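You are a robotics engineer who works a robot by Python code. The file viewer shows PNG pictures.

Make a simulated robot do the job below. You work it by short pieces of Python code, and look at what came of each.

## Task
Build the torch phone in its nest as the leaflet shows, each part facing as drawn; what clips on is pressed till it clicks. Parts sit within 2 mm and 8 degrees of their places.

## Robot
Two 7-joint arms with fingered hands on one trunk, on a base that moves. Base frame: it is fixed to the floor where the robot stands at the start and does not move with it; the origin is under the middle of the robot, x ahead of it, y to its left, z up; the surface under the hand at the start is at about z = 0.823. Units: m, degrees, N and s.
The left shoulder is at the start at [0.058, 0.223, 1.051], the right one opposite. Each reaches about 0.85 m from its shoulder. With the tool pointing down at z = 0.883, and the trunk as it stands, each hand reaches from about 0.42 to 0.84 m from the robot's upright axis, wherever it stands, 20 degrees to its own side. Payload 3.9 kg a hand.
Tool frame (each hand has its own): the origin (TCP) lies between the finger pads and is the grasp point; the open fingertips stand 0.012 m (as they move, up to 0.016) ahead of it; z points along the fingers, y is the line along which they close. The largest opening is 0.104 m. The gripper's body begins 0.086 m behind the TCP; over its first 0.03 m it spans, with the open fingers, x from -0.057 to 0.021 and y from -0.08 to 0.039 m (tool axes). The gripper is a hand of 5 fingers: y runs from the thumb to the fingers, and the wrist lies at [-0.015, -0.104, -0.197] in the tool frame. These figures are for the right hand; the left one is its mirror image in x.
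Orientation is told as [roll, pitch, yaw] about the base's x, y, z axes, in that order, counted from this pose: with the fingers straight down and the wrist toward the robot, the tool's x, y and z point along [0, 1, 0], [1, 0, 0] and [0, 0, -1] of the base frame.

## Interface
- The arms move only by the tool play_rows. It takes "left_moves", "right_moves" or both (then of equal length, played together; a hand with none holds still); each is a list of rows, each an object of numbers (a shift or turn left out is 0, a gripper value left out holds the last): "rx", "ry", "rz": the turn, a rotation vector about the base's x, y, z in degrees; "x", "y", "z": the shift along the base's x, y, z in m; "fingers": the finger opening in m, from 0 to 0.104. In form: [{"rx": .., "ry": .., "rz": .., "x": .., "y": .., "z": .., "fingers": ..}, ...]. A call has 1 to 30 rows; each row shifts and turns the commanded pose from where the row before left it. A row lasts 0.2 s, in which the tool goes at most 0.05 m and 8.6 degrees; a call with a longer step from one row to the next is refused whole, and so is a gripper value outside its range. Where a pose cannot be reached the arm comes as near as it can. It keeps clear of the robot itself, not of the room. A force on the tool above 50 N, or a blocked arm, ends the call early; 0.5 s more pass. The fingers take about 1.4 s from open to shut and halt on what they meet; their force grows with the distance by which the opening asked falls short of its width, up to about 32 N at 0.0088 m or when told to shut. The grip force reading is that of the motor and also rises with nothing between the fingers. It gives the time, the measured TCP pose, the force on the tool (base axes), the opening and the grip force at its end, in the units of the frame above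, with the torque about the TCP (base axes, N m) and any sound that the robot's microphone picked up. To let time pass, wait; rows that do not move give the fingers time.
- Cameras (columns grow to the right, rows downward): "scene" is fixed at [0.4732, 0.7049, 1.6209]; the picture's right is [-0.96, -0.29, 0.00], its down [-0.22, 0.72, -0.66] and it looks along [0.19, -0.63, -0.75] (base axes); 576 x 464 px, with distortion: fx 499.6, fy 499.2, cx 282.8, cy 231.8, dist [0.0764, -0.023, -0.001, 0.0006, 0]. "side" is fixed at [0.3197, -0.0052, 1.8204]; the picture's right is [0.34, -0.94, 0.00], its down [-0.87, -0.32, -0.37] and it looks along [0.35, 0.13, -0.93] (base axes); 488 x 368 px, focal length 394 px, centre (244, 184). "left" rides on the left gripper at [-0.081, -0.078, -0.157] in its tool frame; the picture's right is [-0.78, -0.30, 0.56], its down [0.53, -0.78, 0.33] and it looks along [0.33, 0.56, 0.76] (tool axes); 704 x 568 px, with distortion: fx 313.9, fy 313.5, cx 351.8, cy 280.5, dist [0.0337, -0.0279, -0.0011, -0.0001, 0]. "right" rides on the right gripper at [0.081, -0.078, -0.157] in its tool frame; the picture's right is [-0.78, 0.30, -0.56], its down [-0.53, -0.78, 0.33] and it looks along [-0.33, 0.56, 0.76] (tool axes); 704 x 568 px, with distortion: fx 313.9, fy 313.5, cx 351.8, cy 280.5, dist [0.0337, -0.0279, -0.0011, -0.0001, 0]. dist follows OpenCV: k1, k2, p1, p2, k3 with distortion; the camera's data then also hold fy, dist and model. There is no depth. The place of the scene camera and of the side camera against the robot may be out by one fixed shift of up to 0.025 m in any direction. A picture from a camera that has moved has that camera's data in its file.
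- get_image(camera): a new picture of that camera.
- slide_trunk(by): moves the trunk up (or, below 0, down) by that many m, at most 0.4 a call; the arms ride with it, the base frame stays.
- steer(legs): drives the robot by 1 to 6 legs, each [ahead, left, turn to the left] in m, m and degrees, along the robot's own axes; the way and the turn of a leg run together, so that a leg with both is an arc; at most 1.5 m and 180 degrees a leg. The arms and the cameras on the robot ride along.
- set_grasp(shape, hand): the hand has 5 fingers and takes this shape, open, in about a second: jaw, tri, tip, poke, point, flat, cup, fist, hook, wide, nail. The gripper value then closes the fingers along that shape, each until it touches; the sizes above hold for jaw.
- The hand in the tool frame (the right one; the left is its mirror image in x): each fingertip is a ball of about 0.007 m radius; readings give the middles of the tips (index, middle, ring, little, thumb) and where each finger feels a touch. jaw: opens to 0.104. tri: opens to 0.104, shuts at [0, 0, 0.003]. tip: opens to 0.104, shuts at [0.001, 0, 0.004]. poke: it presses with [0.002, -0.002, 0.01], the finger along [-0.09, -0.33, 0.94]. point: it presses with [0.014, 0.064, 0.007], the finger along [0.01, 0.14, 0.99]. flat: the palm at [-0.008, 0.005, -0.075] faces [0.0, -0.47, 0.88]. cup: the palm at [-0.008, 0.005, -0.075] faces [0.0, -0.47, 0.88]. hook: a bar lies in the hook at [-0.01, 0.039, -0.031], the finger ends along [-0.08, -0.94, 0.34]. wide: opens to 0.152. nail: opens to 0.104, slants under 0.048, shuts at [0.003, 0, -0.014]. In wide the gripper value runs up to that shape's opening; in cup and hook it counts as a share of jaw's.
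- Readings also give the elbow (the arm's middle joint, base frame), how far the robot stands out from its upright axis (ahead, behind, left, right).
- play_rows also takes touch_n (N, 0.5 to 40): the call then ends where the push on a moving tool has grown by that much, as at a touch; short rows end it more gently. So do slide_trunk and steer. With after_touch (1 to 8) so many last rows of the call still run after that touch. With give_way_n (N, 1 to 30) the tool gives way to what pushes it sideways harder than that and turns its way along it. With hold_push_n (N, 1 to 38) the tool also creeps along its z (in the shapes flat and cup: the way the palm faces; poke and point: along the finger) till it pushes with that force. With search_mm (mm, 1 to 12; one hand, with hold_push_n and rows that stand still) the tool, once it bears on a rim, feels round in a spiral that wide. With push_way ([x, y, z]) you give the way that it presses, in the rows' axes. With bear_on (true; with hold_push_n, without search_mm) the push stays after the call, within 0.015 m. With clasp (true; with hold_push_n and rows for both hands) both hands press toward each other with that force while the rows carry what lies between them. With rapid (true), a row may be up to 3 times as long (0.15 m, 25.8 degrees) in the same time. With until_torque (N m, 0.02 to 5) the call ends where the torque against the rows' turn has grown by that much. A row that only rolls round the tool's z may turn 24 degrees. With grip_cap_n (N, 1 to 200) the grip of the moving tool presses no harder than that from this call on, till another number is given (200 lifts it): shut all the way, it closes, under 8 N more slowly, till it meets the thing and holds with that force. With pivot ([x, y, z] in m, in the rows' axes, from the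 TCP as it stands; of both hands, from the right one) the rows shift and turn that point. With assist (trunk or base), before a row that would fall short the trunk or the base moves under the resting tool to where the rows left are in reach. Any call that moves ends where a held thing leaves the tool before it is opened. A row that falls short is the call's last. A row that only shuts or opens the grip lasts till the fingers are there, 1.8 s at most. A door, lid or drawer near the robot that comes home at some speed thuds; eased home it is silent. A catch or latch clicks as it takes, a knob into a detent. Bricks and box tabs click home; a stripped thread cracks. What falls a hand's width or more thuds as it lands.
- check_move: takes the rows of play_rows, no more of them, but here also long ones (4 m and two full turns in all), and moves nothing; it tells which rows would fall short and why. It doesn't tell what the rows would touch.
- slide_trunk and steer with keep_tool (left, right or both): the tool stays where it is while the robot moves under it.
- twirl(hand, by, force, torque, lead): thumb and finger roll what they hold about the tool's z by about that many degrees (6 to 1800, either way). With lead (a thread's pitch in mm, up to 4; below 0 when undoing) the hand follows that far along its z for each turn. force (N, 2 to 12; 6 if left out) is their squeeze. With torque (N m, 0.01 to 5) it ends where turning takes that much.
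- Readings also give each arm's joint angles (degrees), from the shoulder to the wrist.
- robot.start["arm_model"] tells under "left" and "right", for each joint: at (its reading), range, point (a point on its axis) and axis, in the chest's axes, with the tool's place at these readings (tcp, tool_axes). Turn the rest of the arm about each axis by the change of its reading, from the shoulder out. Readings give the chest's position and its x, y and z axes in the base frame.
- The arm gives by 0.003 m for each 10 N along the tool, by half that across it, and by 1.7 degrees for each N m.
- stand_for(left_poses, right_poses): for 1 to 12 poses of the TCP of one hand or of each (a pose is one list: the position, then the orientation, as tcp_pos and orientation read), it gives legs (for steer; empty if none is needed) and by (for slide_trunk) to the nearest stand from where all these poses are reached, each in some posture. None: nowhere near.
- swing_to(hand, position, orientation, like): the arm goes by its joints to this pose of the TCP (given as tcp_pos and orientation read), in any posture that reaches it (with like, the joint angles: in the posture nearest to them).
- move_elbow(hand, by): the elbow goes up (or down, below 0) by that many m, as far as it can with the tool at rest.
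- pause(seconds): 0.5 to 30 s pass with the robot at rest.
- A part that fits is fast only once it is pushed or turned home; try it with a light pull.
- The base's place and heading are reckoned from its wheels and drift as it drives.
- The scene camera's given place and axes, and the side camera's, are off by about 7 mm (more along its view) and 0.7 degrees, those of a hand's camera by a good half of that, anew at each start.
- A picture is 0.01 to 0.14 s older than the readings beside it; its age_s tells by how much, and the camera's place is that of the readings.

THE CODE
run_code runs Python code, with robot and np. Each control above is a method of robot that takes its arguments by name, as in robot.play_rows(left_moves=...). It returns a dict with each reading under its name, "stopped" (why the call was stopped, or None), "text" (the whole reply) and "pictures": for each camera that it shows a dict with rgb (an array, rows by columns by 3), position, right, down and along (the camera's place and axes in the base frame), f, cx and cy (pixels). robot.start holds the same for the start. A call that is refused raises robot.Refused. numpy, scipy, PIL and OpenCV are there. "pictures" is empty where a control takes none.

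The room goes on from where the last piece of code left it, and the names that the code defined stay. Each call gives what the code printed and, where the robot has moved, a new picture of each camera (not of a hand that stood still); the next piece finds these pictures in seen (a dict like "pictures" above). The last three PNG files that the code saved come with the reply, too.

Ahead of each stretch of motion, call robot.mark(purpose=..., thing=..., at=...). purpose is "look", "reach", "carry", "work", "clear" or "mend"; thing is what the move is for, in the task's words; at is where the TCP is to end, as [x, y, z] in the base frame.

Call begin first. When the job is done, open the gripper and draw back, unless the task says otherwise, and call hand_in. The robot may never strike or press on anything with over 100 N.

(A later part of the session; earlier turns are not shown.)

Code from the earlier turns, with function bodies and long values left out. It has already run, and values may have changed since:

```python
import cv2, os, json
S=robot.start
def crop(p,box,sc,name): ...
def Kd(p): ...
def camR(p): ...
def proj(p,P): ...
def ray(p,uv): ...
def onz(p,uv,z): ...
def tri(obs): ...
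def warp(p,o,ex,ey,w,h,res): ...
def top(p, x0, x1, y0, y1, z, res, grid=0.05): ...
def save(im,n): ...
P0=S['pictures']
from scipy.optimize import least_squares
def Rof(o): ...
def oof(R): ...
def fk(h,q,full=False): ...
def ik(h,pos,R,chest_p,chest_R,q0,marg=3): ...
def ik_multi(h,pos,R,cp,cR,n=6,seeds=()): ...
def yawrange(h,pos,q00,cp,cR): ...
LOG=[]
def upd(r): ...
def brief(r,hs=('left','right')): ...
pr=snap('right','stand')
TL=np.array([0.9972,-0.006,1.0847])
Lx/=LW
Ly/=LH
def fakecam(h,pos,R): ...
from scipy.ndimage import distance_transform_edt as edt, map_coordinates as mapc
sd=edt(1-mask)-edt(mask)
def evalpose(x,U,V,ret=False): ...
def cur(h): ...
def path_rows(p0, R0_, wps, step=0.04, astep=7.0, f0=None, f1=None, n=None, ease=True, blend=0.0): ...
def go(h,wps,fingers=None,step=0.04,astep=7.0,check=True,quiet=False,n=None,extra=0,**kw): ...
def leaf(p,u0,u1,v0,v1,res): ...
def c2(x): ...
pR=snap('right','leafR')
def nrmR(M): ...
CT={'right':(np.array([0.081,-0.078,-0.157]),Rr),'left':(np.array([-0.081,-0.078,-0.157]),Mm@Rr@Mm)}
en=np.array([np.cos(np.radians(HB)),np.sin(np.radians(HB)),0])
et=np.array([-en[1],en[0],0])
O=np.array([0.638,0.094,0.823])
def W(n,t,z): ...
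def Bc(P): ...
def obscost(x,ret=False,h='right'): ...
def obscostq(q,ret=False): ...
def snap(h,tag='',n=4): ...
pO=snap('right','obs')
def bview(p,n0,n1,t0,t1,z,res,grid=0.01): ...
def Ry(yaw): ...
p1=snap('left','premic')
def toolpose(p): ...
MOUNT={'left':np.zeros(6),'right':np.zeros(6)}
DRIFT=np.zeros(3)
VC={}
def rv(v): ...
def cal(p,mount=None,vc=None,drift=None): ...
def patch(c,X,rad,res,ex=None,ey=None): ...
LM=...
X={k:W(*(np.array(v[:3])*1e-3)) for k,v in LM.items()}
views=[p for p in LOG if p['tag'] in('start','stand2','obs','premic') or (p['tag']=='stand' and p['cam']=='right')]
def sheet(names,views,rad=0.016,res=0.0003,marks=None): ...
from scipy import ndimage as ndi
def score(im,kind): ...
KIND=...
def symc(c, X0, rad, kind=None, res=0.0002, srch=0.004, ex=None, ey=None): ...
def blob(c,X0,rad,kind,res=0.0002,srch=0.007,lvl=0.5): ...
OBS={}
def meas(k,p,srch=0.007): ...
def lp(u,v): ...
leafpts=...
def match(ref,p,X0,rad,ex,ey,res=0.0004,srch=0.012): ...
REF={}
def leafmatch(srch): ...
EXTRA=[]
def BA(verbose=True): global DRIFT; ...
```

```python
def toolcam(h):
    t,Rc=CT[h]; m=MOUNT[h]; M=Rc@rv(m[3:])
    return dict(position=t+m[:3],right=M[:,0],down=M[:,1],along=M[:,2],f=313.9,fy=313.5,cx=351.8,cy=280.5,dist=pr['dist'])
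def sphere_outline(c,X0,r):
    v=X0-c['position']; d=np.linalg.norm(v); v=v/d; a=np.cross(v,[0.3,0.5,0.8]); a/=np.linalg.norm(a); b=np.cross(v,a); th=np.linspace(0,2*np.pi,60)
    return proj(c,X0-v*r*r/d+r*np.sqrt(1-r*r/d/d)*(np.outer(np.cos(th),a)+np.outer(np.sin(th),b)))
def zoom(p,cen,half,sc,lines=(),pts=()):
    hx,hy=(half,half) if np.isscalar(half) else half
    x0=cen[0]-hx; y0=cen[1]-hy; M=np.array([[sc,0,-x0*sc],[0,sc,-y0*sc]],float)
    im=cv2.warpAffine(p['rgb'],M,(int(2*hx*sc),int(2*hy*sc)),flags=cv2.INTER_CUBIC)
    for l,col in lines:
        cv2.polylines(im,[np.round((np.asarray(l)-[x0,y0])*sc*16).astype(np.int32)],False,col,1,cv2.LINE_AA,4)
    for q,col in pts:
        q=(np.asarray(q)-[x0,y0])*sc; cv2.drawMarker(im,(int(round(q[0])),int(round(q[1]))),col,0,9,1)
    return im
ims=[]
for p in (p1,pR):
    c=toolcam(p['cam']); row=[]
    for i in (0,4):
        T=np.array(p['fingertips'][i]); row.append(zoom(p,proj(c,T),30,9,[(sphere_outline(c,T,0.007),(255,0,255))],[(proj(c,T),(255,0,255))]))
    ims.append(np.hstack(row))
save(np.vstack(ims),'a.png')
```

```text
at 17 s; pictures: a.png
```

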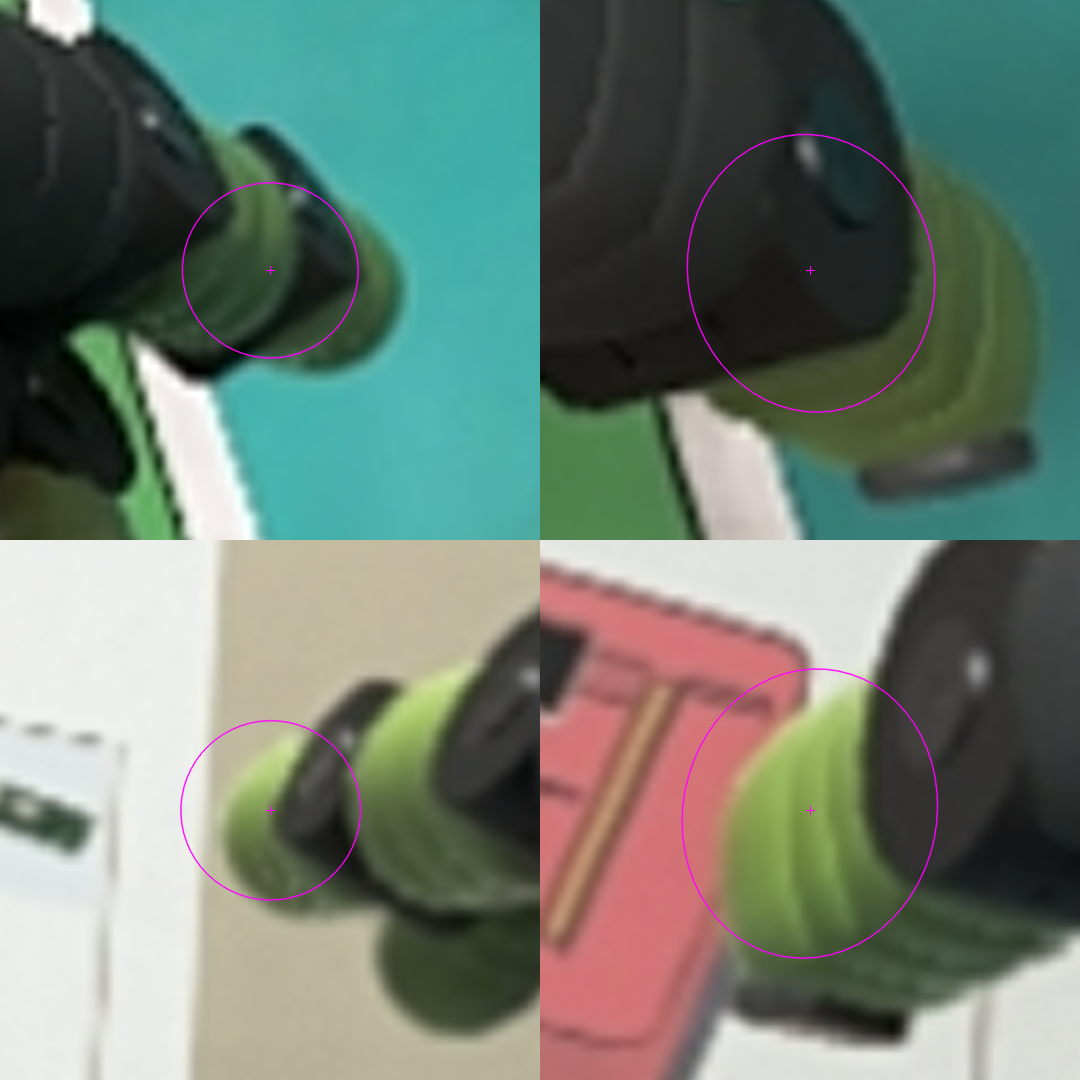

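```python
robot.mark(purpose='reach',thing='the microphone (step 2)',at=W(0.042,0.350,0.028).round(3).tolist())
r=go('left',[(W(0.042,0.350,0.028),Ry(0))],fingers=0.018,n=7); print(r['left_fingertips'])
p2=snap('left','mic2'); c=toolcam('left')
T=np.array(p2['fingertips'])
save(zoom(p2,(370,350),(70,60),8,[(sphere_outline(c,T[i],0.007),(255,0,255)) for i in(0,4)],[(proj(c,np.zeros(3)),(255,255,0))]),'a.png')
```

```text
t=19.0 stopped=None
 left p=[0.8087, 0.4005, 0.8524] o=[-0.5, 0.0, -22.3] F=[0.8, 0.7, 0.0] T=[-0.02, -0.01, -0.03] gap=0.0177 gf=0.1 q=[108.8, 65.8, -102.2, 100.5, 69.4, -55.8, 41.9]
 left joints allow a turn about the tool's z of: [130.0, -170.0]
[[-0.0032, 0.0125, -0.0149], [0.0088, -0.0039, -0.0488], [0.0248, -0.0077, -0.0563], [0.0365, -0.0077, -0.0619], [-0.0024, -0.0158, -0.0161]]
at 19 s; pictures: scene, left, side, a.png
```

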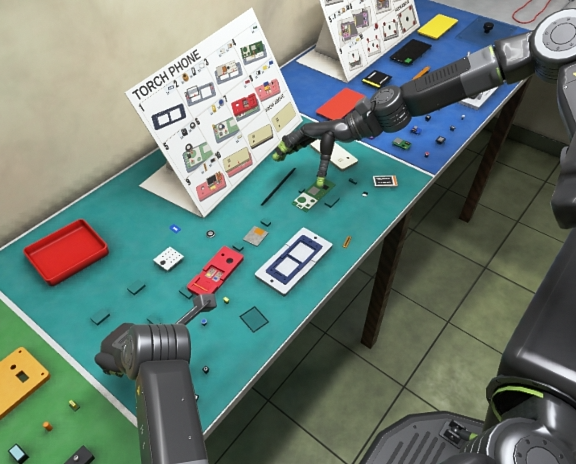

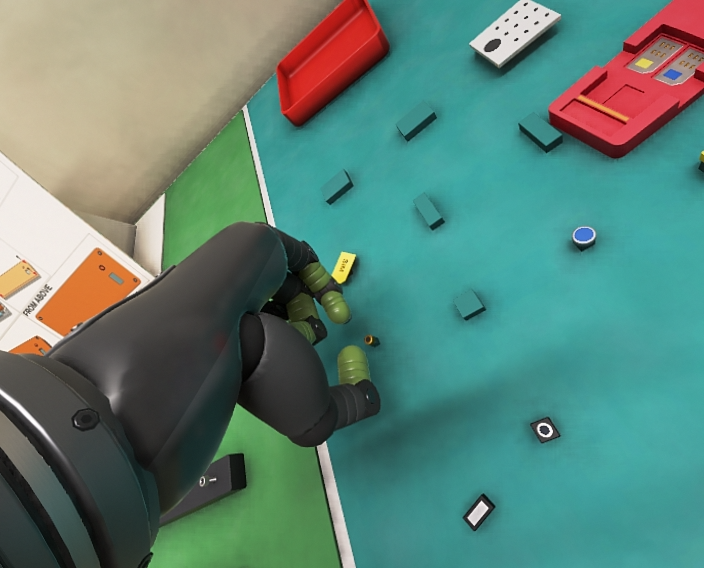

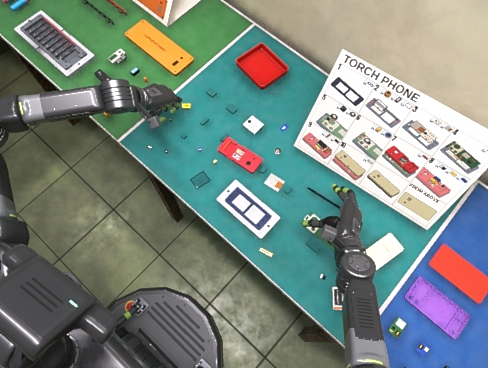

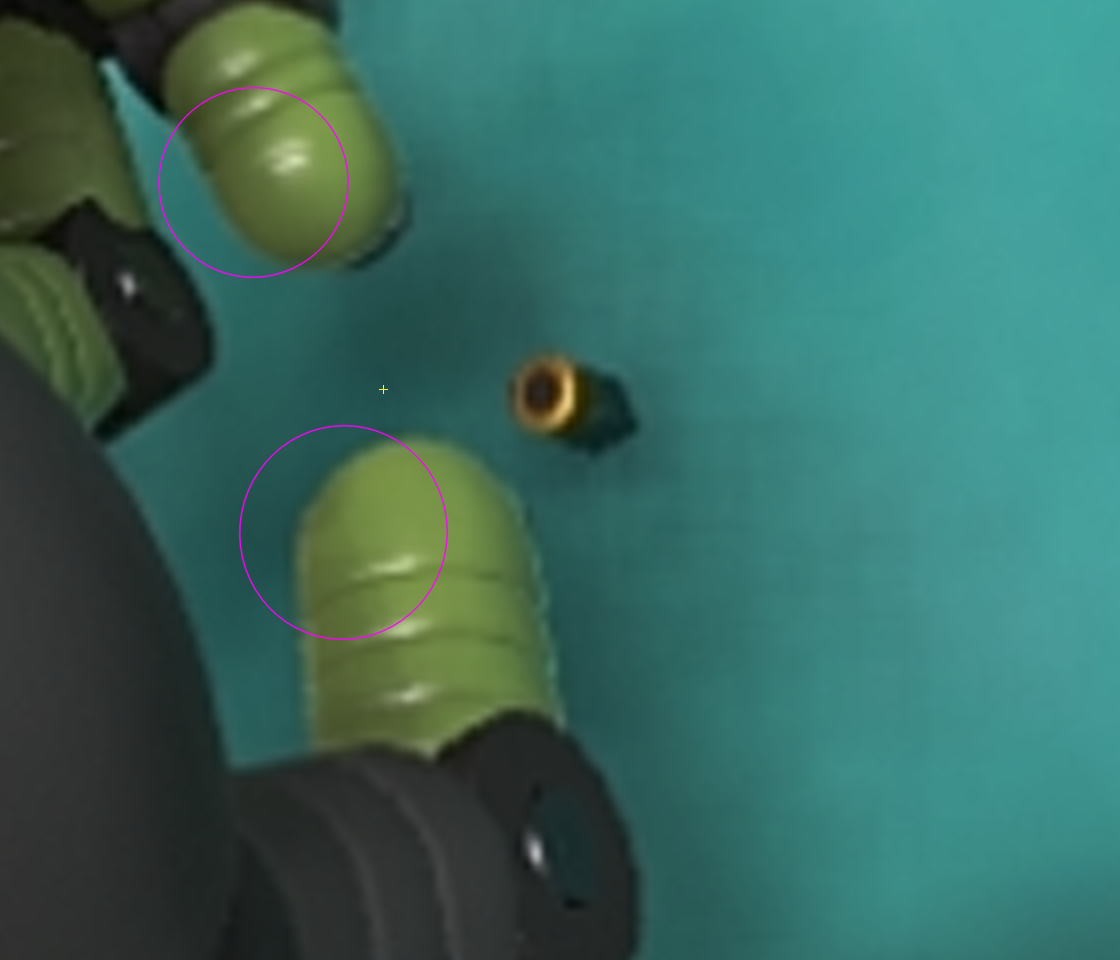

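```python
def addview(p,names=None,srch=0.007):
    for k in (names or KIND):
        o=meas(k,p,srch)
        if o is not None and o[1]>0.35: OBS.pop((k,p['id']))
addview(p2,['motor','ear','keydot','ysq','bsq']); 
for k in ('camlens',): print(meas(k,p2))
def micmeas(p):
    c=cal(p); Y=blob(c,X['mic'],0.003,'red',srch=0.005); o=symc(c,X['mic'] if Y is None else Y,0.0028,'red',srch=0.003); OBS[('mic',p['id'])]=proj(c,o[0]); return o
print(micmeas(p1),micmeas(p2))
BA(1)
# tip centres in pixels (from the outlines)
def px(cen,half,sc,q): return np.array(cen)-np.array(half)+np.array(q)/sc
TIPOBS=[('left',np.array(p2['fingertips'][0]),px((370,350),(70,60),8,(305,175))),('left',np.array(p2['fingertips'][4]),px((370,350),(70,60),8,(416,553)))]
M0={'left':np.r_[np.array([-3.35,-2.44,0.66])*1e-3,np.radians([0.29,0.03,0.04])],'right':np.r_[np.array([3.49,1.2,2.87])*1e-3,np.radians([0.08,0.34,-0.17])]}
def toolcam(h,m=None):
    t,Rc=CT[h]; m=MOUNT[h] if m is None else m; M=Rc@rv(m[3:])
    return dict(position=t+m[:3],right=M[:,0],down=M[:,1],along=M[:,2],f=313.9,fy=313.5,cx=351.8,cy=280.5,dist=pr['dist'])
for h,p,offs in (('left',p1,[(5,1.8),(9.8,3.5)]),('right',pR,[(4.8,1.8),(6.1,4.0)])):
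    for i,o_ in zip((0,4),offs):
        T=np.array(p['fingertips'][i]); TIPOBS.append((h,T,proj(toolcam(h,M0[h]),T)+o_))
EXTRA[:]=[lambda m,P:[(proj(toolcam(h,m[h]),T)-uv)/1.2 for h,T,uv in TIPOBS]]
BA(2); print([np.round(proj(toolcam(h),T)-uv,1) for h,T,uv in TIPOBS])
save(sheet(list(LM),[p1,p2],marks=OBS),'a.png')
```

```text
(array([0.7147, 0.369 , 0.833 ]), np.float64(1.9172480207842613))
(array([0.8109, 0.3973, 0.832 ]), np.float64(1.0014273587192546)) (array([0.808 , 0.3964, 0.832 ]), np.float64(0.854424095255187))
cost 35.0 n 173
L [-2.71 -1.44  1.01  0.3   0.12  0.02] +- [1.03 1.23 0.89 0.09 0.09 0.11]
R [ 4.08  1.51  2.98  0.08  0.38 -0.18] +- [1.04 0.83 0.63 0.09 0.09 0.09]
drift [-1.9564 -1.1849 -0.1931]
cost 46.8 n 185
L [ 0.6   0.21 -0.42  0.38  0.17  0.16] +- [0.58 0.41 0.59 0.08 0.09 0.08]
R [ 6.64  1.43  3.81  0.19  0.45 -0.02] +- [0.58 0.36 0.51 0.08 0.06 0.06]
drift [-1.1757 -1.2944 -0.1949]
0 stand 26 rms 0.06 vc [-0.13 -0.13  0.42 -0.04 -0.06 -0.04]
2 leafL 17 rms 0.03 vc [-0.06  0.28  0.31 -0.   -0.03  0.04]
3 leafR 10 rms 0.02 vc [-0.29 -0.25 -0.33 -0.03  0.03  0.  ]
4 obs 23 rms 0.05 vc [ 0.73  0.36 -0.28 -0.04  0.04  0.02]
5 stand2 9 rms 0.07 vc [-0.12  0.19 -0.09  0.04  0.02 -0.  ]
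6 premic 7 rms 0.35 vc [-0.39 -0.75  0.32  0.07  0.13  0.01]
7 start 10 rms 0.09 vc [-0.01  0.05  0.13 -0.01 -0.05  0.03]
8 start 27 rms 0.06 vc [ 0.   -0.05  0.03  0.05  0.01 -0.03]
9 mic2 7 rms 0.23 vc [ 0.25  0.3  -0.51 -0.09 -0.11 -0.03]
motor [ 35.1 219.   11. ] [0.5 0.4 0.8]
camlens [-35.  276.9 117.8] [0.5 0.6 5.3]
ear [-55.5 330.    4.6] [0.5 0.5 0.9]
keydot [194.7 173.8  12.4] [0.6 0.4 0.7]
spk [180.8  53.4   4.4] [0.6 0.4 0.7]
scrL [-5.3 71.3 11.7] [0.5 0.4 0.7]
scrR [ -5.7 -72.6  11.4] [0.5 0.5 0.7]
ysq [105.8 135.3   5.9] [0.5 0.4 0.6]
bsq [ 88.7 133.3   5.8] [0.5 0.4 0.6]
disp [103.3 -16.3   3.7] [0.5 0.4 0.6]
mic [ 51.9 355.2  -6.8] [1.5 0.7 2.7]
[array([0.2, 2.2]), array([-1.5, -0.8]), array([ 0.2, -1. ]), array([-1. , -0.4]), array([-1.3,  1. ]), array([-0.4, -0.2])]
at 19 s; pictures: a.png
```

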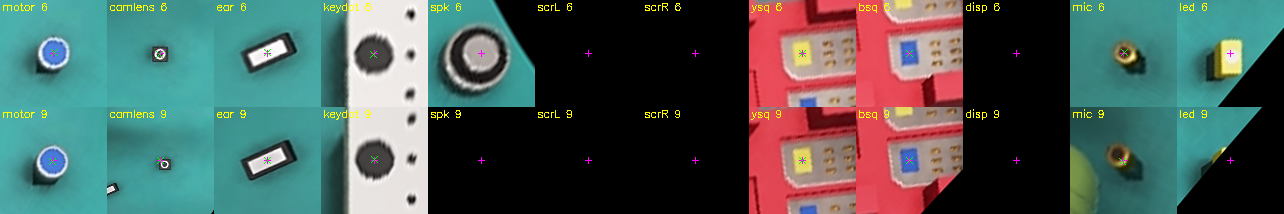

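```python
def measpx(k,p,uv,z,rad=None,kind=None,srch=0.0014):
    c=cal(p); Y=onz(c,uv,O[2]+z); o=symc(c,Y,rad or LM[k][3]*1e-3,kind,res=0.0001 if (rad or 1)<0.004 else 0.0002,srch=srch); OBS[(k,p['id'])]=proj(c,o[0]); X[k]=o[0]; return (Bc(o[0])*1000).round(2),round(o[1],2)
print(measpx('camlens',p1,(556,425),0.011,0.0035),measpx('camlens',p2,(545,430),0.011,0.0035))
print(measpx('mic',p1,(408.5,352.5),0.010,0.0024),measpx('mic',p2,px((370,350),(70,60),8,(543,395)),0.010,0.0024))
E_=EXTRA[:]; EXTRA[:]=[]; BA(1); EXTRA[:]=E_; BA(2); print([np.round(proj(toolcam(h),T)-uv,1) for h,T,uv in TIPOBS])
save(sheet(['mic','camlens','motor','ear'],[p1,p2],0.012,0.00008,marks=OBS),'a.png')
```

```text
(array([-34.42, 283.88,  11.  ]), np.float64(0.16)) (array([-34.88, 284.33,  11.  ]), np.float64(0.19))
(array([ 44.58, 347.62,  10.  ]), np.float64(0.74)) (array([ 45.92, 349.53,  10.  ]), np.float64(0.51))
cost 14.0 n 173
L [-2.84 -1.63  0.91  0.29  0.11  0.04] +- [1.03 1.23 0.89 0.09 0.09 0.11]
R [ 3.94  1.45  2.91  0.07  0.37 -0.18] +- [1.04 0.83 0.63 0.09 0.09 0.09]
drift [-1.9825 -1.2193 -0.1915]
cost 26.2 n 185
L [ 0.5   0.18 -0.49  0.37  0.16  0.17] +- [0.57 0.41 0.59 0.08 0.09 0.08]
R [ 6.62  1.45  3.8   0.19  0.45 -0.02] +- [0.58 0.36 0.51 0.08 0.06 0.06]
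drift [-1.1734 -1.3536 -0.1952]
0 stand 26 rms 0.06 vc [-0.12 -0.13  0.42 -0.04 -0.06 -0.04]
2 leafL 17 rms 0.03 vc [-0.06  0.26  0.3  -0.01 -0.03  0.04]
3 leafR 10 rms 0.02 vc [-0.29 -0.25 -0.34 -0.03  0.03  0.  ]
4 obs 23 rms 0.05 vc [ 0.72  0.34 -0.28 -0.04  0.04  0.02]
5 stand2 9 rms 0.06 vc [-0.11  0.15 -0.09  0.03  0.02 -0.  ]
6 premic 7 rms 0.06 vc [-0.57 -0.37  0.14 -0.06  0.02 -0.02]
7 start 10 rms 0.08 vc [ 0.    0.03  0.12 -0.02 -0.05  0.02]
8 start 27 rms 0.05 vc [-0.01 -0.03  0.04  0.05  0.01 -0.03]
9 mic2 7 rms 0.06 vc [ 0.42 -0.   -0.31  0.06 -0.   -0.01]
motor [ 35.1 218.9  11.1] [0.5 0.4 0.8]
camlens [-34.7 284.   12.2] [ 0.6  0.8 10.6]
ear [-55.5 330.    4.5] [0.5 0.5 0.9]
keydot [194.8 173.8  12.3] [0.6 0.4 0.7]
spk [180.9  53.3   4.4] [0.6 0.4 0.7]
scrL [-5.3 71.3 11.6] [0.5 0.4 0.7]
scrR [ -5.7 -72.7  11.4] [0.5 0.5 0.7]
ysq [105.8 135.2   5.8] [0.5 0.4 0.6]
bsq [ 88.7 133.3   5.8] [0.5 0.4 0.6]
disp [103.3 -16.3   3.6] [0.5 0.4 0.6]
mic [ 39.2 342.7  24.9] [1.1 0.6 2. ]
[array([0.2, 2.2]), array([-1.5, -0.8]), array([ 0.3, -1. ]), array([-1. , -0.5]), array([-1.4,  1. ]), array([-0.5, -0.2])]
at 19 s; pictures: a.png
```

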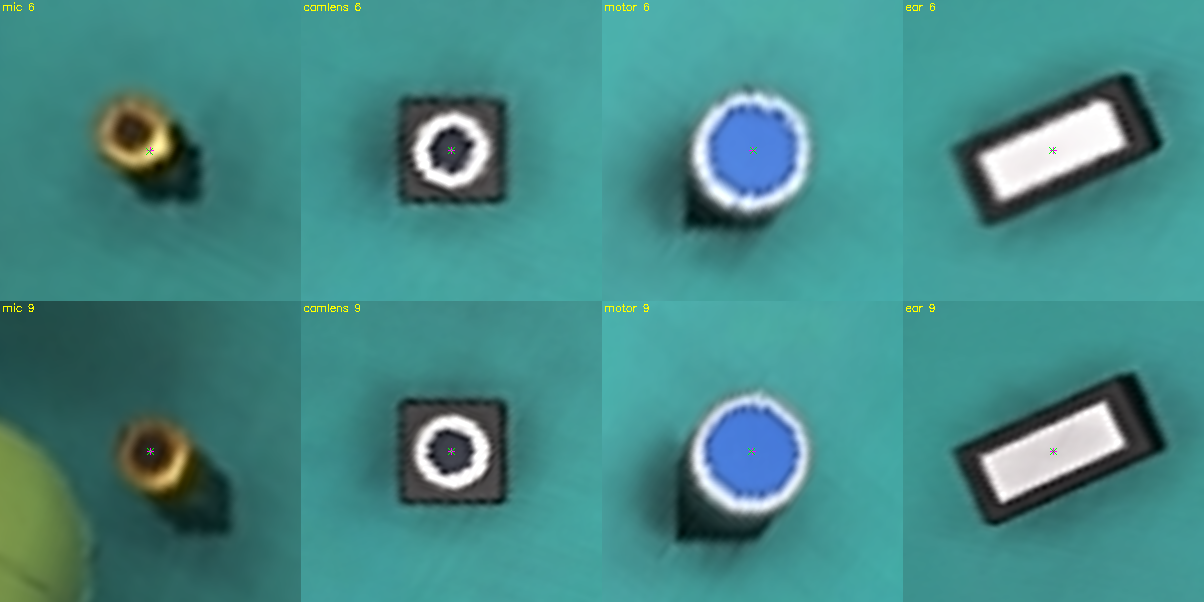

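```python
c=cal(p1); Y=X['mic']+(150-130)*0.00008*(et+en); OBS[('mic',p1['id'])]=proj(c,Y)
X['mic']=tri([(cal(p1),OBS[('mic',p1['id'])]),(cal(p2),OBS[('mic',p2['id'])])])[0]; print(Bc(X['mic'])*1000)
def rectfit(c,X0,ang,a,b,kind='white',sign=1,sides=(1,1,1,1),srch=0.0012,frac=0.8,ex=None,ey=None,ret=False,mask=None):
    # fit a rectangle (half sizes a along 'ang' [deg from n toward t], b across) to edges, in the plane z=X0[2]; sign=+1 inside scores higher
    ex=en if ex is None else ex; ey=et if ey is None else ey
    sc=score(c['rgb'],kind) if isinstance(kind,str) else kind(c['rgb'].astype(np.float32)); x=np.array([0,0,np.radians(ang),a,b]); x0=x.copy()
    for it in range(3):
        u=np.array([np.cos(x[2]),np.sin(x[2])]); v=np.array([-u[1],u[0]]); pts=[]
        for si,(nn,tt,d,l) in enumerate(((u,v,x[3],x[4]),(v,u,x[4],x[3]),(-u,v,x[3],x[4]),(-v,u,x[4],x[3]))):
            if not sides[si]: continue
            fr=sides[si] if isinstance(sides[si],(tuple,list)) else (-frac,frac)
            for s in np.linspace(fr[0]*l,fr[1]*l,max(3,int((fr[1]-fr[0])*l/0.0006))):
                o=np.linspace(-srch,srch,41); q=x[:2]+tt*s+np.outer(d+o,nn); uv=proj(c,X0+np.outer(q[:,0],ex)+np.outer(q[:,1],ey))
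                if (uv<1).any() or (uv>[702,566]).any(): continue
                if mask is not None and mask[int(uv[20,1]),int(uv[20,0])]: continue
                pr_=cv2.remap(sc,uv[None,:,0].astype(np.float32),uv[None,:,1].astype(np.float32),cv2.INTER_CUBIC)[0]
                sg=sign[si] if isinstance(sign,(tuple,list)) else sign
                g=-np.gradient(ndi.gaussian_filter1d(pr_,2.0,mode='nearest')); g=np.abs(g) if sg==0 else g*sg
                k=g.argmax()
                if 2<k<38 and g[k]>0.15:
                    w=np.clip(g-0.5*g[k],0,None); lab=ndi.label(w>0)[0]; w=w*(lab==lab[k]); pts.append((si,x[:2]+tt*s+nn*(d+(w@o)/w.sum())))
        def f(y):
            u=np.array([np.cos(y[2]),np.sin(y[2])]); v=np.array([-u[1],u[0]]); N=(u,v,-u,-v)
            return np.r_[[((q-y[:2])@N[si]-y[3+si%2])*1e4 for si,q in pts],(y[3:]-x0[3:])*1e3,(y[:2])*10]
        o=least_squares(f,x,loss='soft_l1',x_scale=1e-3); x=o.x
    Cn=X0+x[0]*ex+x[1]*ey
    return dict(C=Cn,b=(Bc(Cn)*1000).round(2),ang=round(float(np.degrees(x[2])),2),size=(x[3:]*2000).round(2),n=[sum(1 for s,_ in pts if s==i) for i in range(4)],rms=round(float(np.sqrt(np.mean(o.fun[:-4]**2))/10),2))
for p in (p1,p2):
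    print(rectfit(cal(p),X['ear'],-68,0.0057,0.002))
    print(rectfit(cal(p),X['ear'],-68,0.0072,0.0033,'red',1,srch=0.0009))
    print(rectfit(cal(p),X['ear'],-68,0.0072,0.0033,lambda f:f[...,1],-1,srch=0.0009))
```

```text
[ 45.9848 349.2434  10.4664]
{'C': array([0.7131, 0.4202, 0.8275]), 'b': array([-55.43, 330.09,   4.53]), 'ang': -65.63, 'size': array([11.21,  4.15]), 'n': [5, 14, 5, 14], 'rms': 0.04}
{'C': array([0.7131, 0.4193, 0.8275]), 'b': array([-55.1 , 329.33,   4.53]), 'ang': -66.09, 'size': array([12.9 ,  4.15]), 'n': [5, 17, 5, 17], 'rms': 0.09}
{'C': array([0.7131, 0.4198, 0.8275]), 'b': array([-55.31, 329.7 ,   4.53]), 'ang': -65.92, 'size': array([15.7 ,  7.13]), 'n': [9, 20, 9, 20], 'rms': 0.04}
{'C': array([0.713 , 0.4202, 0.8275]), 'b': array([-55.5 , 330.09,   4.53]), 'ang': -65.57, 'size': array([10.98,  4.02]), 'n': [5, 14, 5, 14], 'rms': 0.02}
{'C': array([0.7126, 0.4193, 0.8275]), 'b': array([-55.61, 329.1 ,   4.53]), 'ang': -65.23, 'size': array([12.9 ,  5.08]), 'n': [7, 18, 7, 3], 'rms': 0.23}
{'C': array([0.713 , 0.4207, 0.8275]), 'b': array([-55.73, 330.5 ,   4.53]), 'ang': -65.72, 'size': array([13.64,  7.03]), 'n': [9, 18, 9, 18], 'rms': 0.12}
at 19 s; pictures: none, as the robot has not moved
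```

```python
GP={'left':np.array([-0.0028,-0.0010,0.]),'right':np.array([0.0028,-0.0010,0.])}
def tcp_for(h,P,R,z,g=None):
    g=GP[h] if g is None else g; p=np.array(P,float)-R@g; p[2]=O[2]+z; return p
def locate(p,names,srch=0.003,verbose=True):
    # refine this picture's tool pose on known landmarks
    ob={}
    for k in names:
        c=cal(p); rad=LM[k][3]*1e-3; kind=KIND.get(k); uv=proj(c,X[k])
        if not(5<uv[0]<698 and 5<uv[1]<562): continue
        o=symc(c,X[k],rad,kind if kind in('blue','yellow','orange') else None,srch=srch)
        if o is None or o[1]>0.33 or np.abs(Bc(o[0])-Bc(X[k])).max()>srch*0.97: continue
        ob[k]=proj(c,o[0]); OBS[(k,p['id'])]=ob[k]
    sv=np.r_[[0.00035]*3,[np.radians(0.07)]*3]
    def f(v): return np.r_[v/sv,np.ravel([(proj(cal(p,vc=v),X[k])-ob[k])/0.2 for k in ob])]
    o=least_squares(f,np.zeros(6),x_scale=1e-3,loss='soft_l1',f_scale=3); VC[p['id']]=o.x
    if verbose: print('locate',list(ob),(o.x*np.r_[[1000]*3,[57.3]*3]).round(2),'res px',(o.fun[6:]*0.2).round(1))
    return cal(p)
Re=Ry(24.4); tg=tcp_for('left',X['ear'],Re,0.010)
robot.mark(purpose='reach',thing='the earpiece (step 2)',at=tcp_for('left',X['ear'],Re,-0.005).round(3).tolist())
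r=go('left',[(tg+[0,0,0.012]+0.015*en,Ry(21)),(tg,Re)],step=0.03,astep=6); print(tg,r['left_fingertips'])
p3=snap('left','ear1'); c=locate(p3,['motor','ear','keydot','ysq','bsq','camlens','mic'])
print(c['tpos'],oof(c['tR']),'ear in tool',c['tR'].T@(X['ear']-c['tpos'])*1000)
def tipview(p,cen=(365,345),half=(60,55),sc=9,lines=(),pts=()):
    c=toolcam(p['cam']); T=np.array(p['fingertips']); 
    if p['cam']=='right': cen=(703-cen[0]+5,cen[1]+5)
    return zoom(p,cen,half,sc,[(sphere_outline(c,T[i],r_),(255,0,255)) for i,r_ in((0,0.007),(4,0.008))]+list(lines),list(pts))
save(tipview(p3),'a.png')
```

```text
t=20.6 stopped=None
 left p=[0.7141, 0.4228, 0.8316] o=[0.1, -0.1, 1.8] F=[0.3, 1.1, -0.6] T=[-0.01, -0.03, -0.04] gap=0.0186 gf=0.1 q=[107.3, 71.7, -103.8, 124.7, 51.3, -76.7, 83.0]
 left joints allow a turn about the tool's z of: [230.0, -100.0]
[0.714 0.423 0.833] [[-0.0029, 0.0161, -0.0145], [0.0086, -0.0038, -0.0469], [0.025, -0.0069, -0.055], [0.0365, -0.0077, -0.0619], [-0.0022, -0.0167, -0.0155]]
locate ['motor', 'camlens'] [ 0.01  0.81  0.17 -0.04 -0.02  0.08] res px [-0.2 -0.1  0.1  0.2]
[0.7145 0.4232 0.8324] [ 0.0727 -0.1306  1.9252] ear in tool [-3.0438 -1.5763  4.8665]
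at 21 s; pictures: scene, left, side, a.png
```

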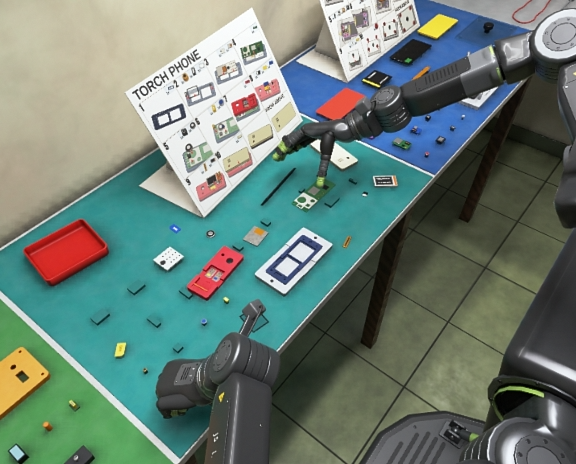

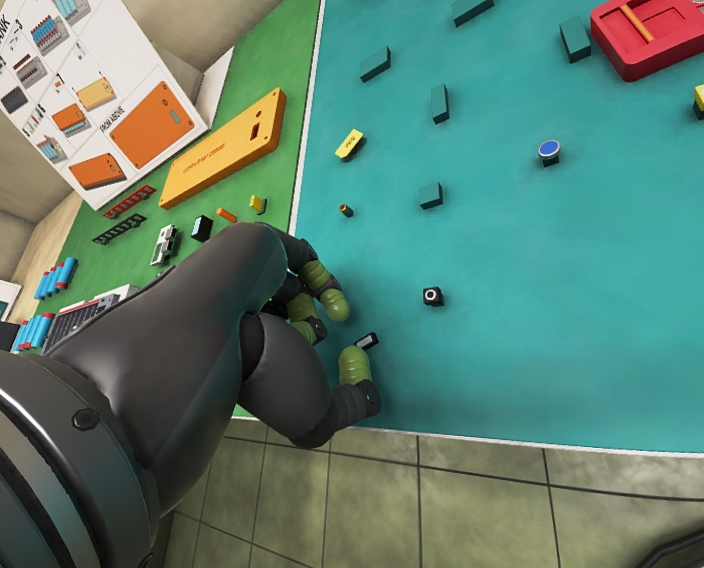

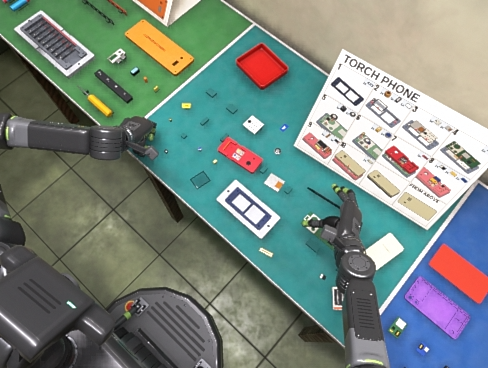

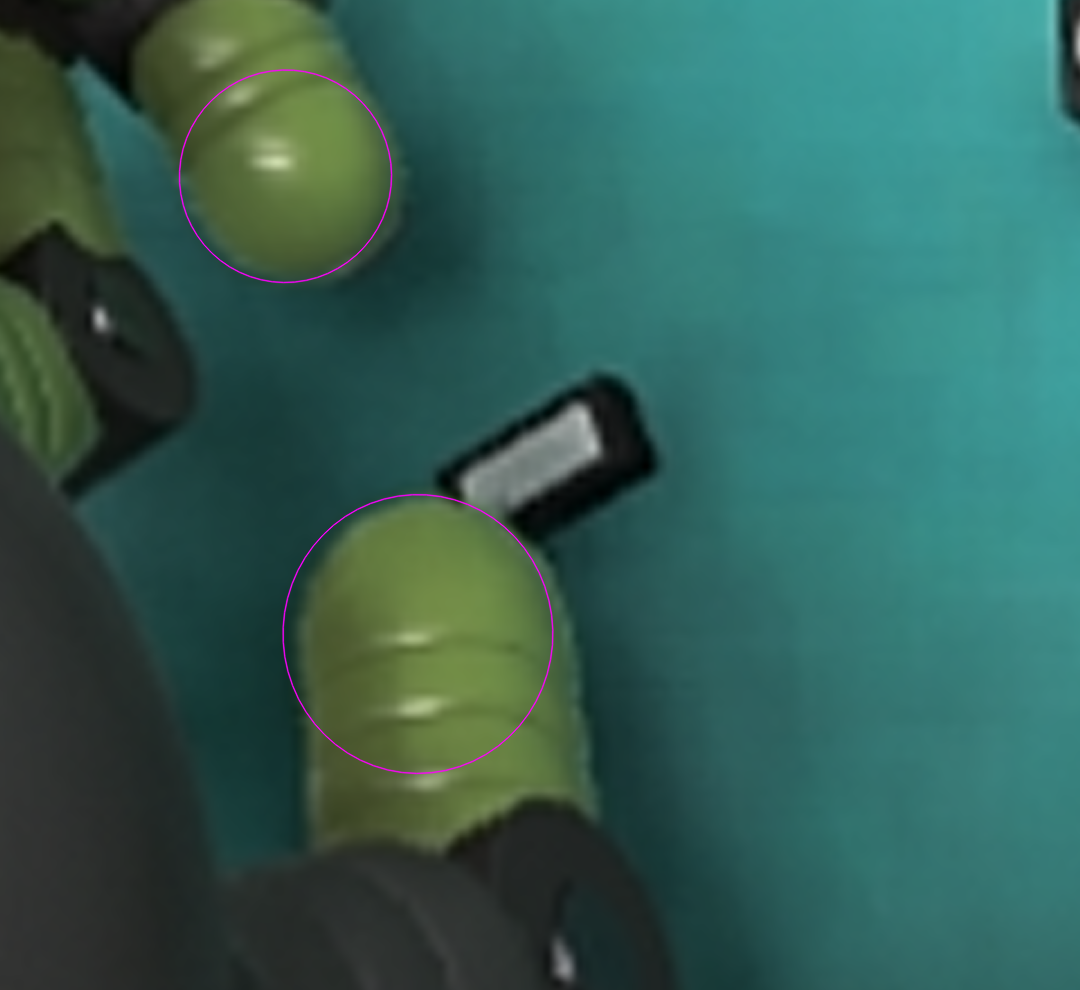

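```python
GP={'left':np.array([-0.0026,0.0,0.]),'right':np.array([0.0026,0.0,0.])}
def R_(d=(0,0,0),rvv=(0,0,0),**k):
    return dict(x=float(d[0]),y=float(d[1]),z=float(d[2]),rx=float(rvv[0]),ry=float(rvv[1]),rz=float(rvv[2]),**k)
def play(h,rows,quiet=False,**kw):
    r=upd(robot.play_rows(**{h+'_moves':rows},**kw))
    if not quiet:
        brief(r,(h,)); print(' bench',(Bc(r[h+'_tcp_pos'])*1000).round(1),'tips',(np.array(r[h+'_fingertips'])[[0,4]]*1000).round(1).tolist())
    return r
e=c['tR'].T@(X['ear']-c['tpos'])-GP['left']; e[2]=0; d=c['tR']@e; d[2]=0; print(d)
rows=[R_(d+[0,0,-0.004]),R_([0,0,-0.004]),R_([0,0,-0.002])]+[R_([0,0,-0.001])]*12
r=play('left',rows,touch_n=3)
p4=snap('left','ear2'); c=locate(p4,['motor','camlens']); print(Bc(c['tpos'])*1000,'ear in tool',c['tR'].T@(X['ear']-c['tpos'])*1000)
save(tipview(p4),'a.png')
```

```text
[-0.0016 -0.0005  0.    ]
t=23.6 stopped=stopped in row 12 (left hand): the force on the tool changed by as much as was asked; the commanded pose now lies on the row's line, as far along as the tool got
 left p=[0.7129, 0.4216, 0.8151] o=[0.1, -0.1, 1.6] F=[-1.2, 1.0, 2.6] T=[-0.01, -0.06, 0.0] gap=0.0184 gf=0.0 q=[105.0, 71.4, -104.4, 124.5, 48.8, -75.4, 84.4]
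 left_touch: [[-0.0062, 0.0123, -0.0069], -, -, -, -] | left joints allow a turn about the tool's z of: [230.0, -100.0] | stopped in row 12 (left hand): the force on the tool changed by as much as was asked; the commanded pose now lies on the row's line, as far along as the tool got
 bench [-56.2 331.3  -7.9] tips [[-2.9, 16.1, -14.5], [-2.2, -16.7, -15.5]]
locate ['motor', 'camlens'] [-0.39  0.01  0.81 -0.13 -0.05  0.05] res px [-0.1 -0.3  0.   0.4]
[-55.7986 332.2022  -6.4768] ear in tool [ -2.1011  -0.5377 -11.0088]
at 24 s; pictures: scene, left, side, a.png
```

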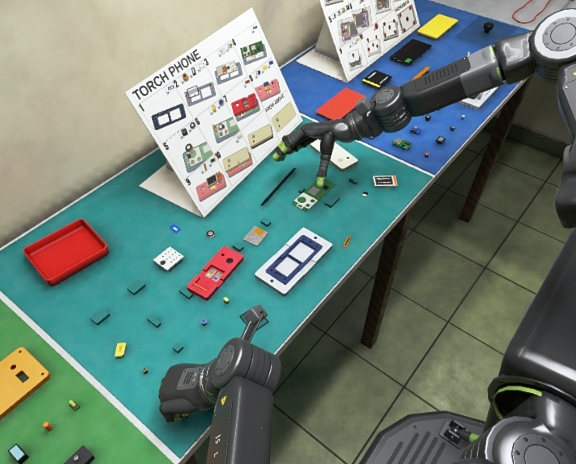

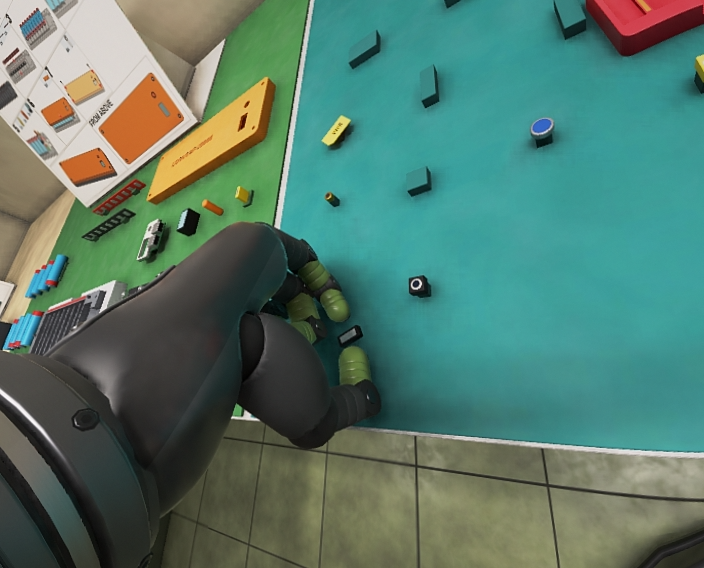

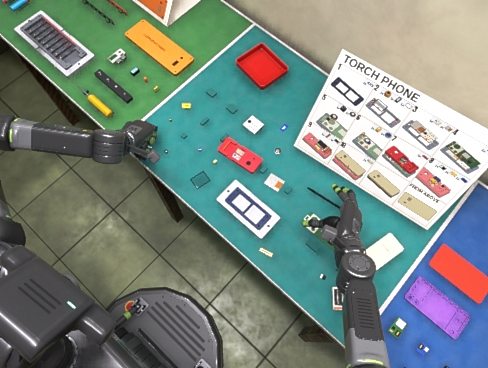

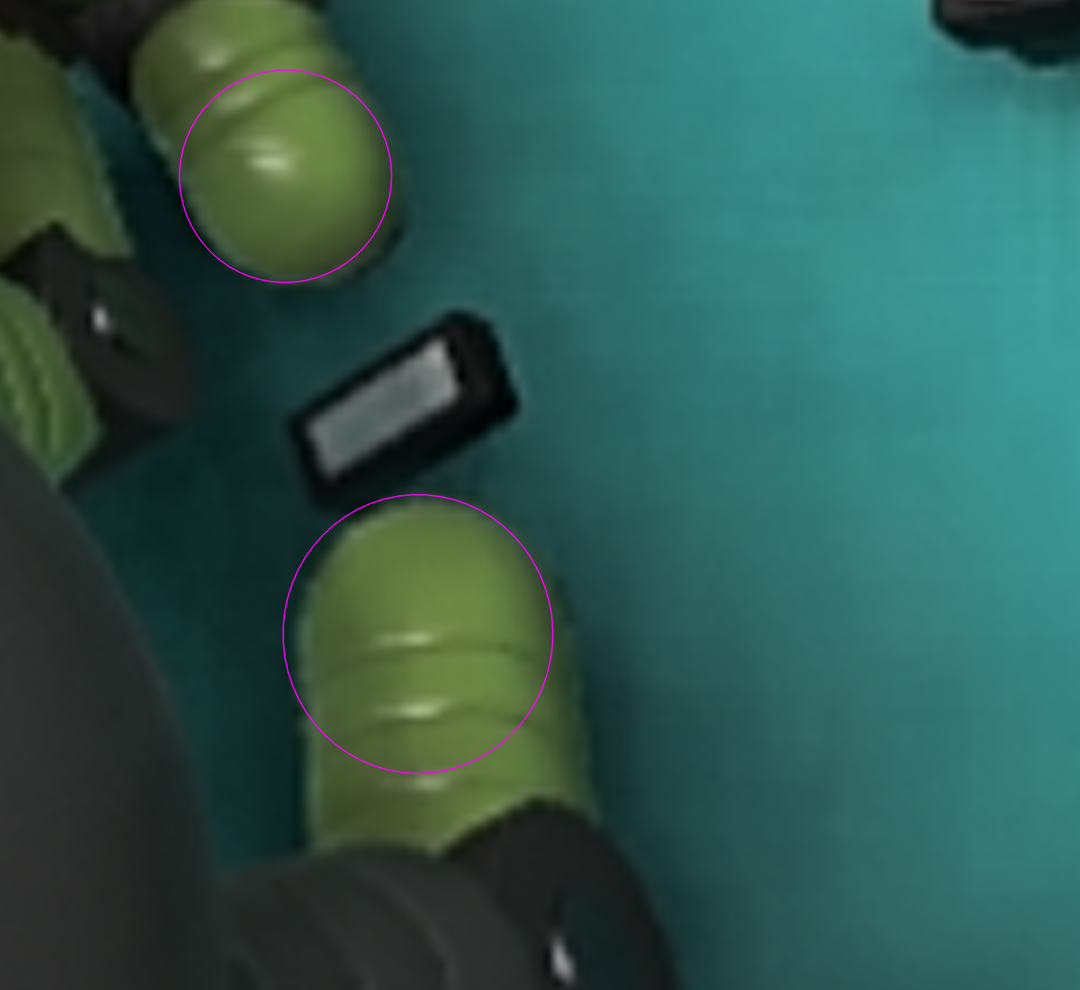

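```python
r=play('left',[dict(fingers=0.0)],grip_cap_n=5,hold_push_n=3)
p5=snap('left','ear3'); save(tipview(p5),'a.png')
```

```text
t=25.3 stopped=None
 left p=[0.7128, 0.4234, 0.8163] o=[0.3, 0.0, 1.8] F=[0.9, 0.6, 0.4] T=[-0.03, 0.0, 0.0] gap=0.0034 gf=5.1 q=[105.1, 71.5, -104.3, 124.6, 49.0, -75.4, 84.3]
 left_touch: [[-0.0024, 0.002, -0.0088], -, -, -, [-0.0005, -0.006, -0.0096]] | left joints allow a turn about the tool's z of: [230.0, -100.0]
 bench [-56.9 333.   -6.7] tips [[-3.5, 7.2, -13.3], [-2.8, -11.7, -15.2]]
at 25 s; pictures: scene, left, side, a.png
```

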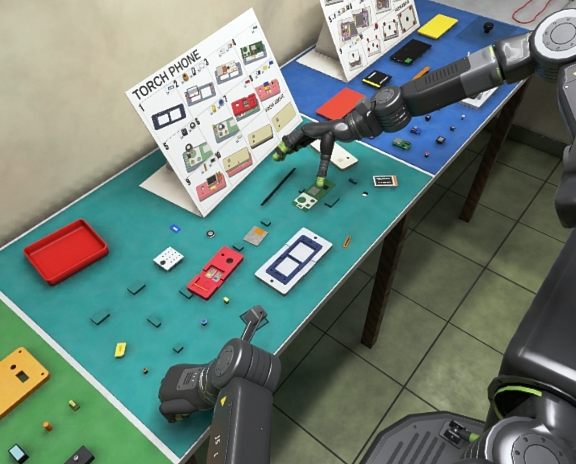

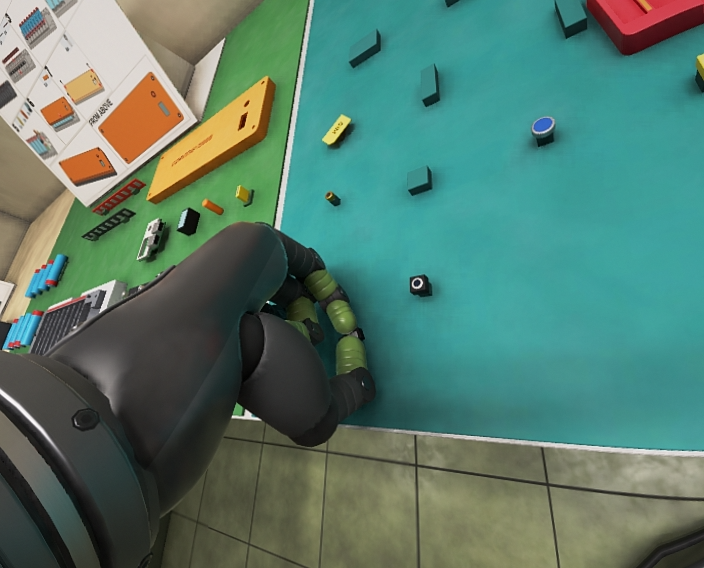

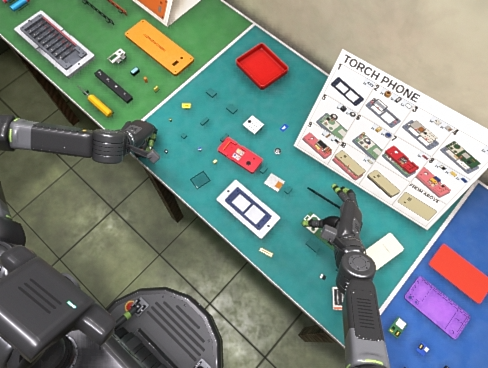

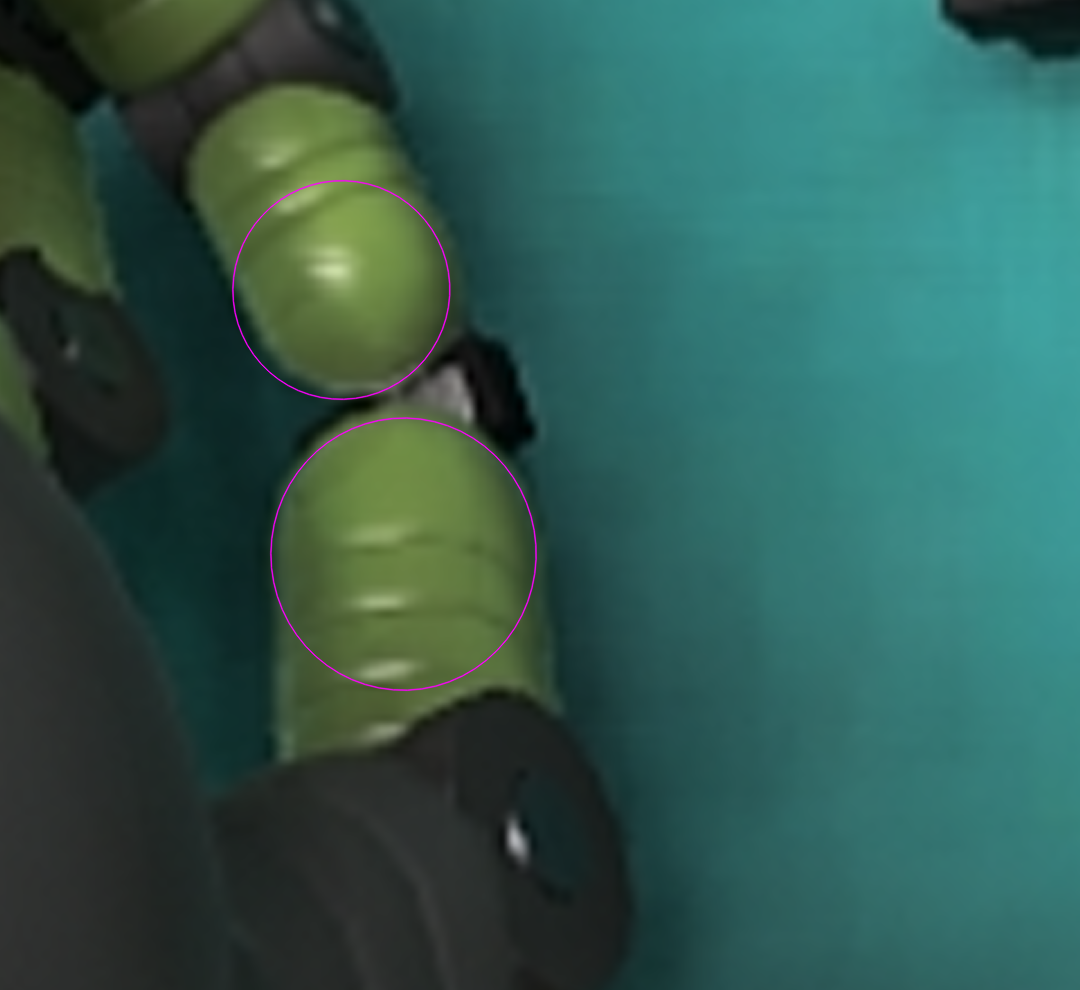

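```python
pO2=snap('right','obs2',12); print(pO2['position'],pO['position'])
cO=locate(pO2,['keydot','spk','scrL','scrR','ysq','bsq','disp'])
def enh(im,lo=None,hi=None,g=1.0):
    f=im.astype(np.float32); lo=np.percentile(f,1) if lo is None else lo; hi=np.percentile(f,99) if hi is None else hi
    return (np.clip((f-lo)/(hi-lo),0,1)**g*255).astype(np.uint8)
save(enh(bview(cO,-0.04,0.03,-0.005,0.08,0.0116,0.00007,0.005),0,170),'a.png')
save(enh(bview(cO,-0.04,0.03,-0.08,0.005,0.0116,0.00007,0.005),0,170),'b.png')
```

```text
[ 0.5672 -0.0906  1.0785] [ 0.5671 -0.0907  1.0787]
locate ['keydot', 'spk', 'scrL', 'scrR', 'ysq', 'bsq', 'disp'] [ 0.63  0.39 -0.04  0.03  0.01  0.06] res px [-0.1  0.2  0.   0.1 -0.  -0.1  0.1 -0.2 -0.1 -0.  -0.   0.  -0.   0. ]
at 25 s; pictures: a.png, b.png
```

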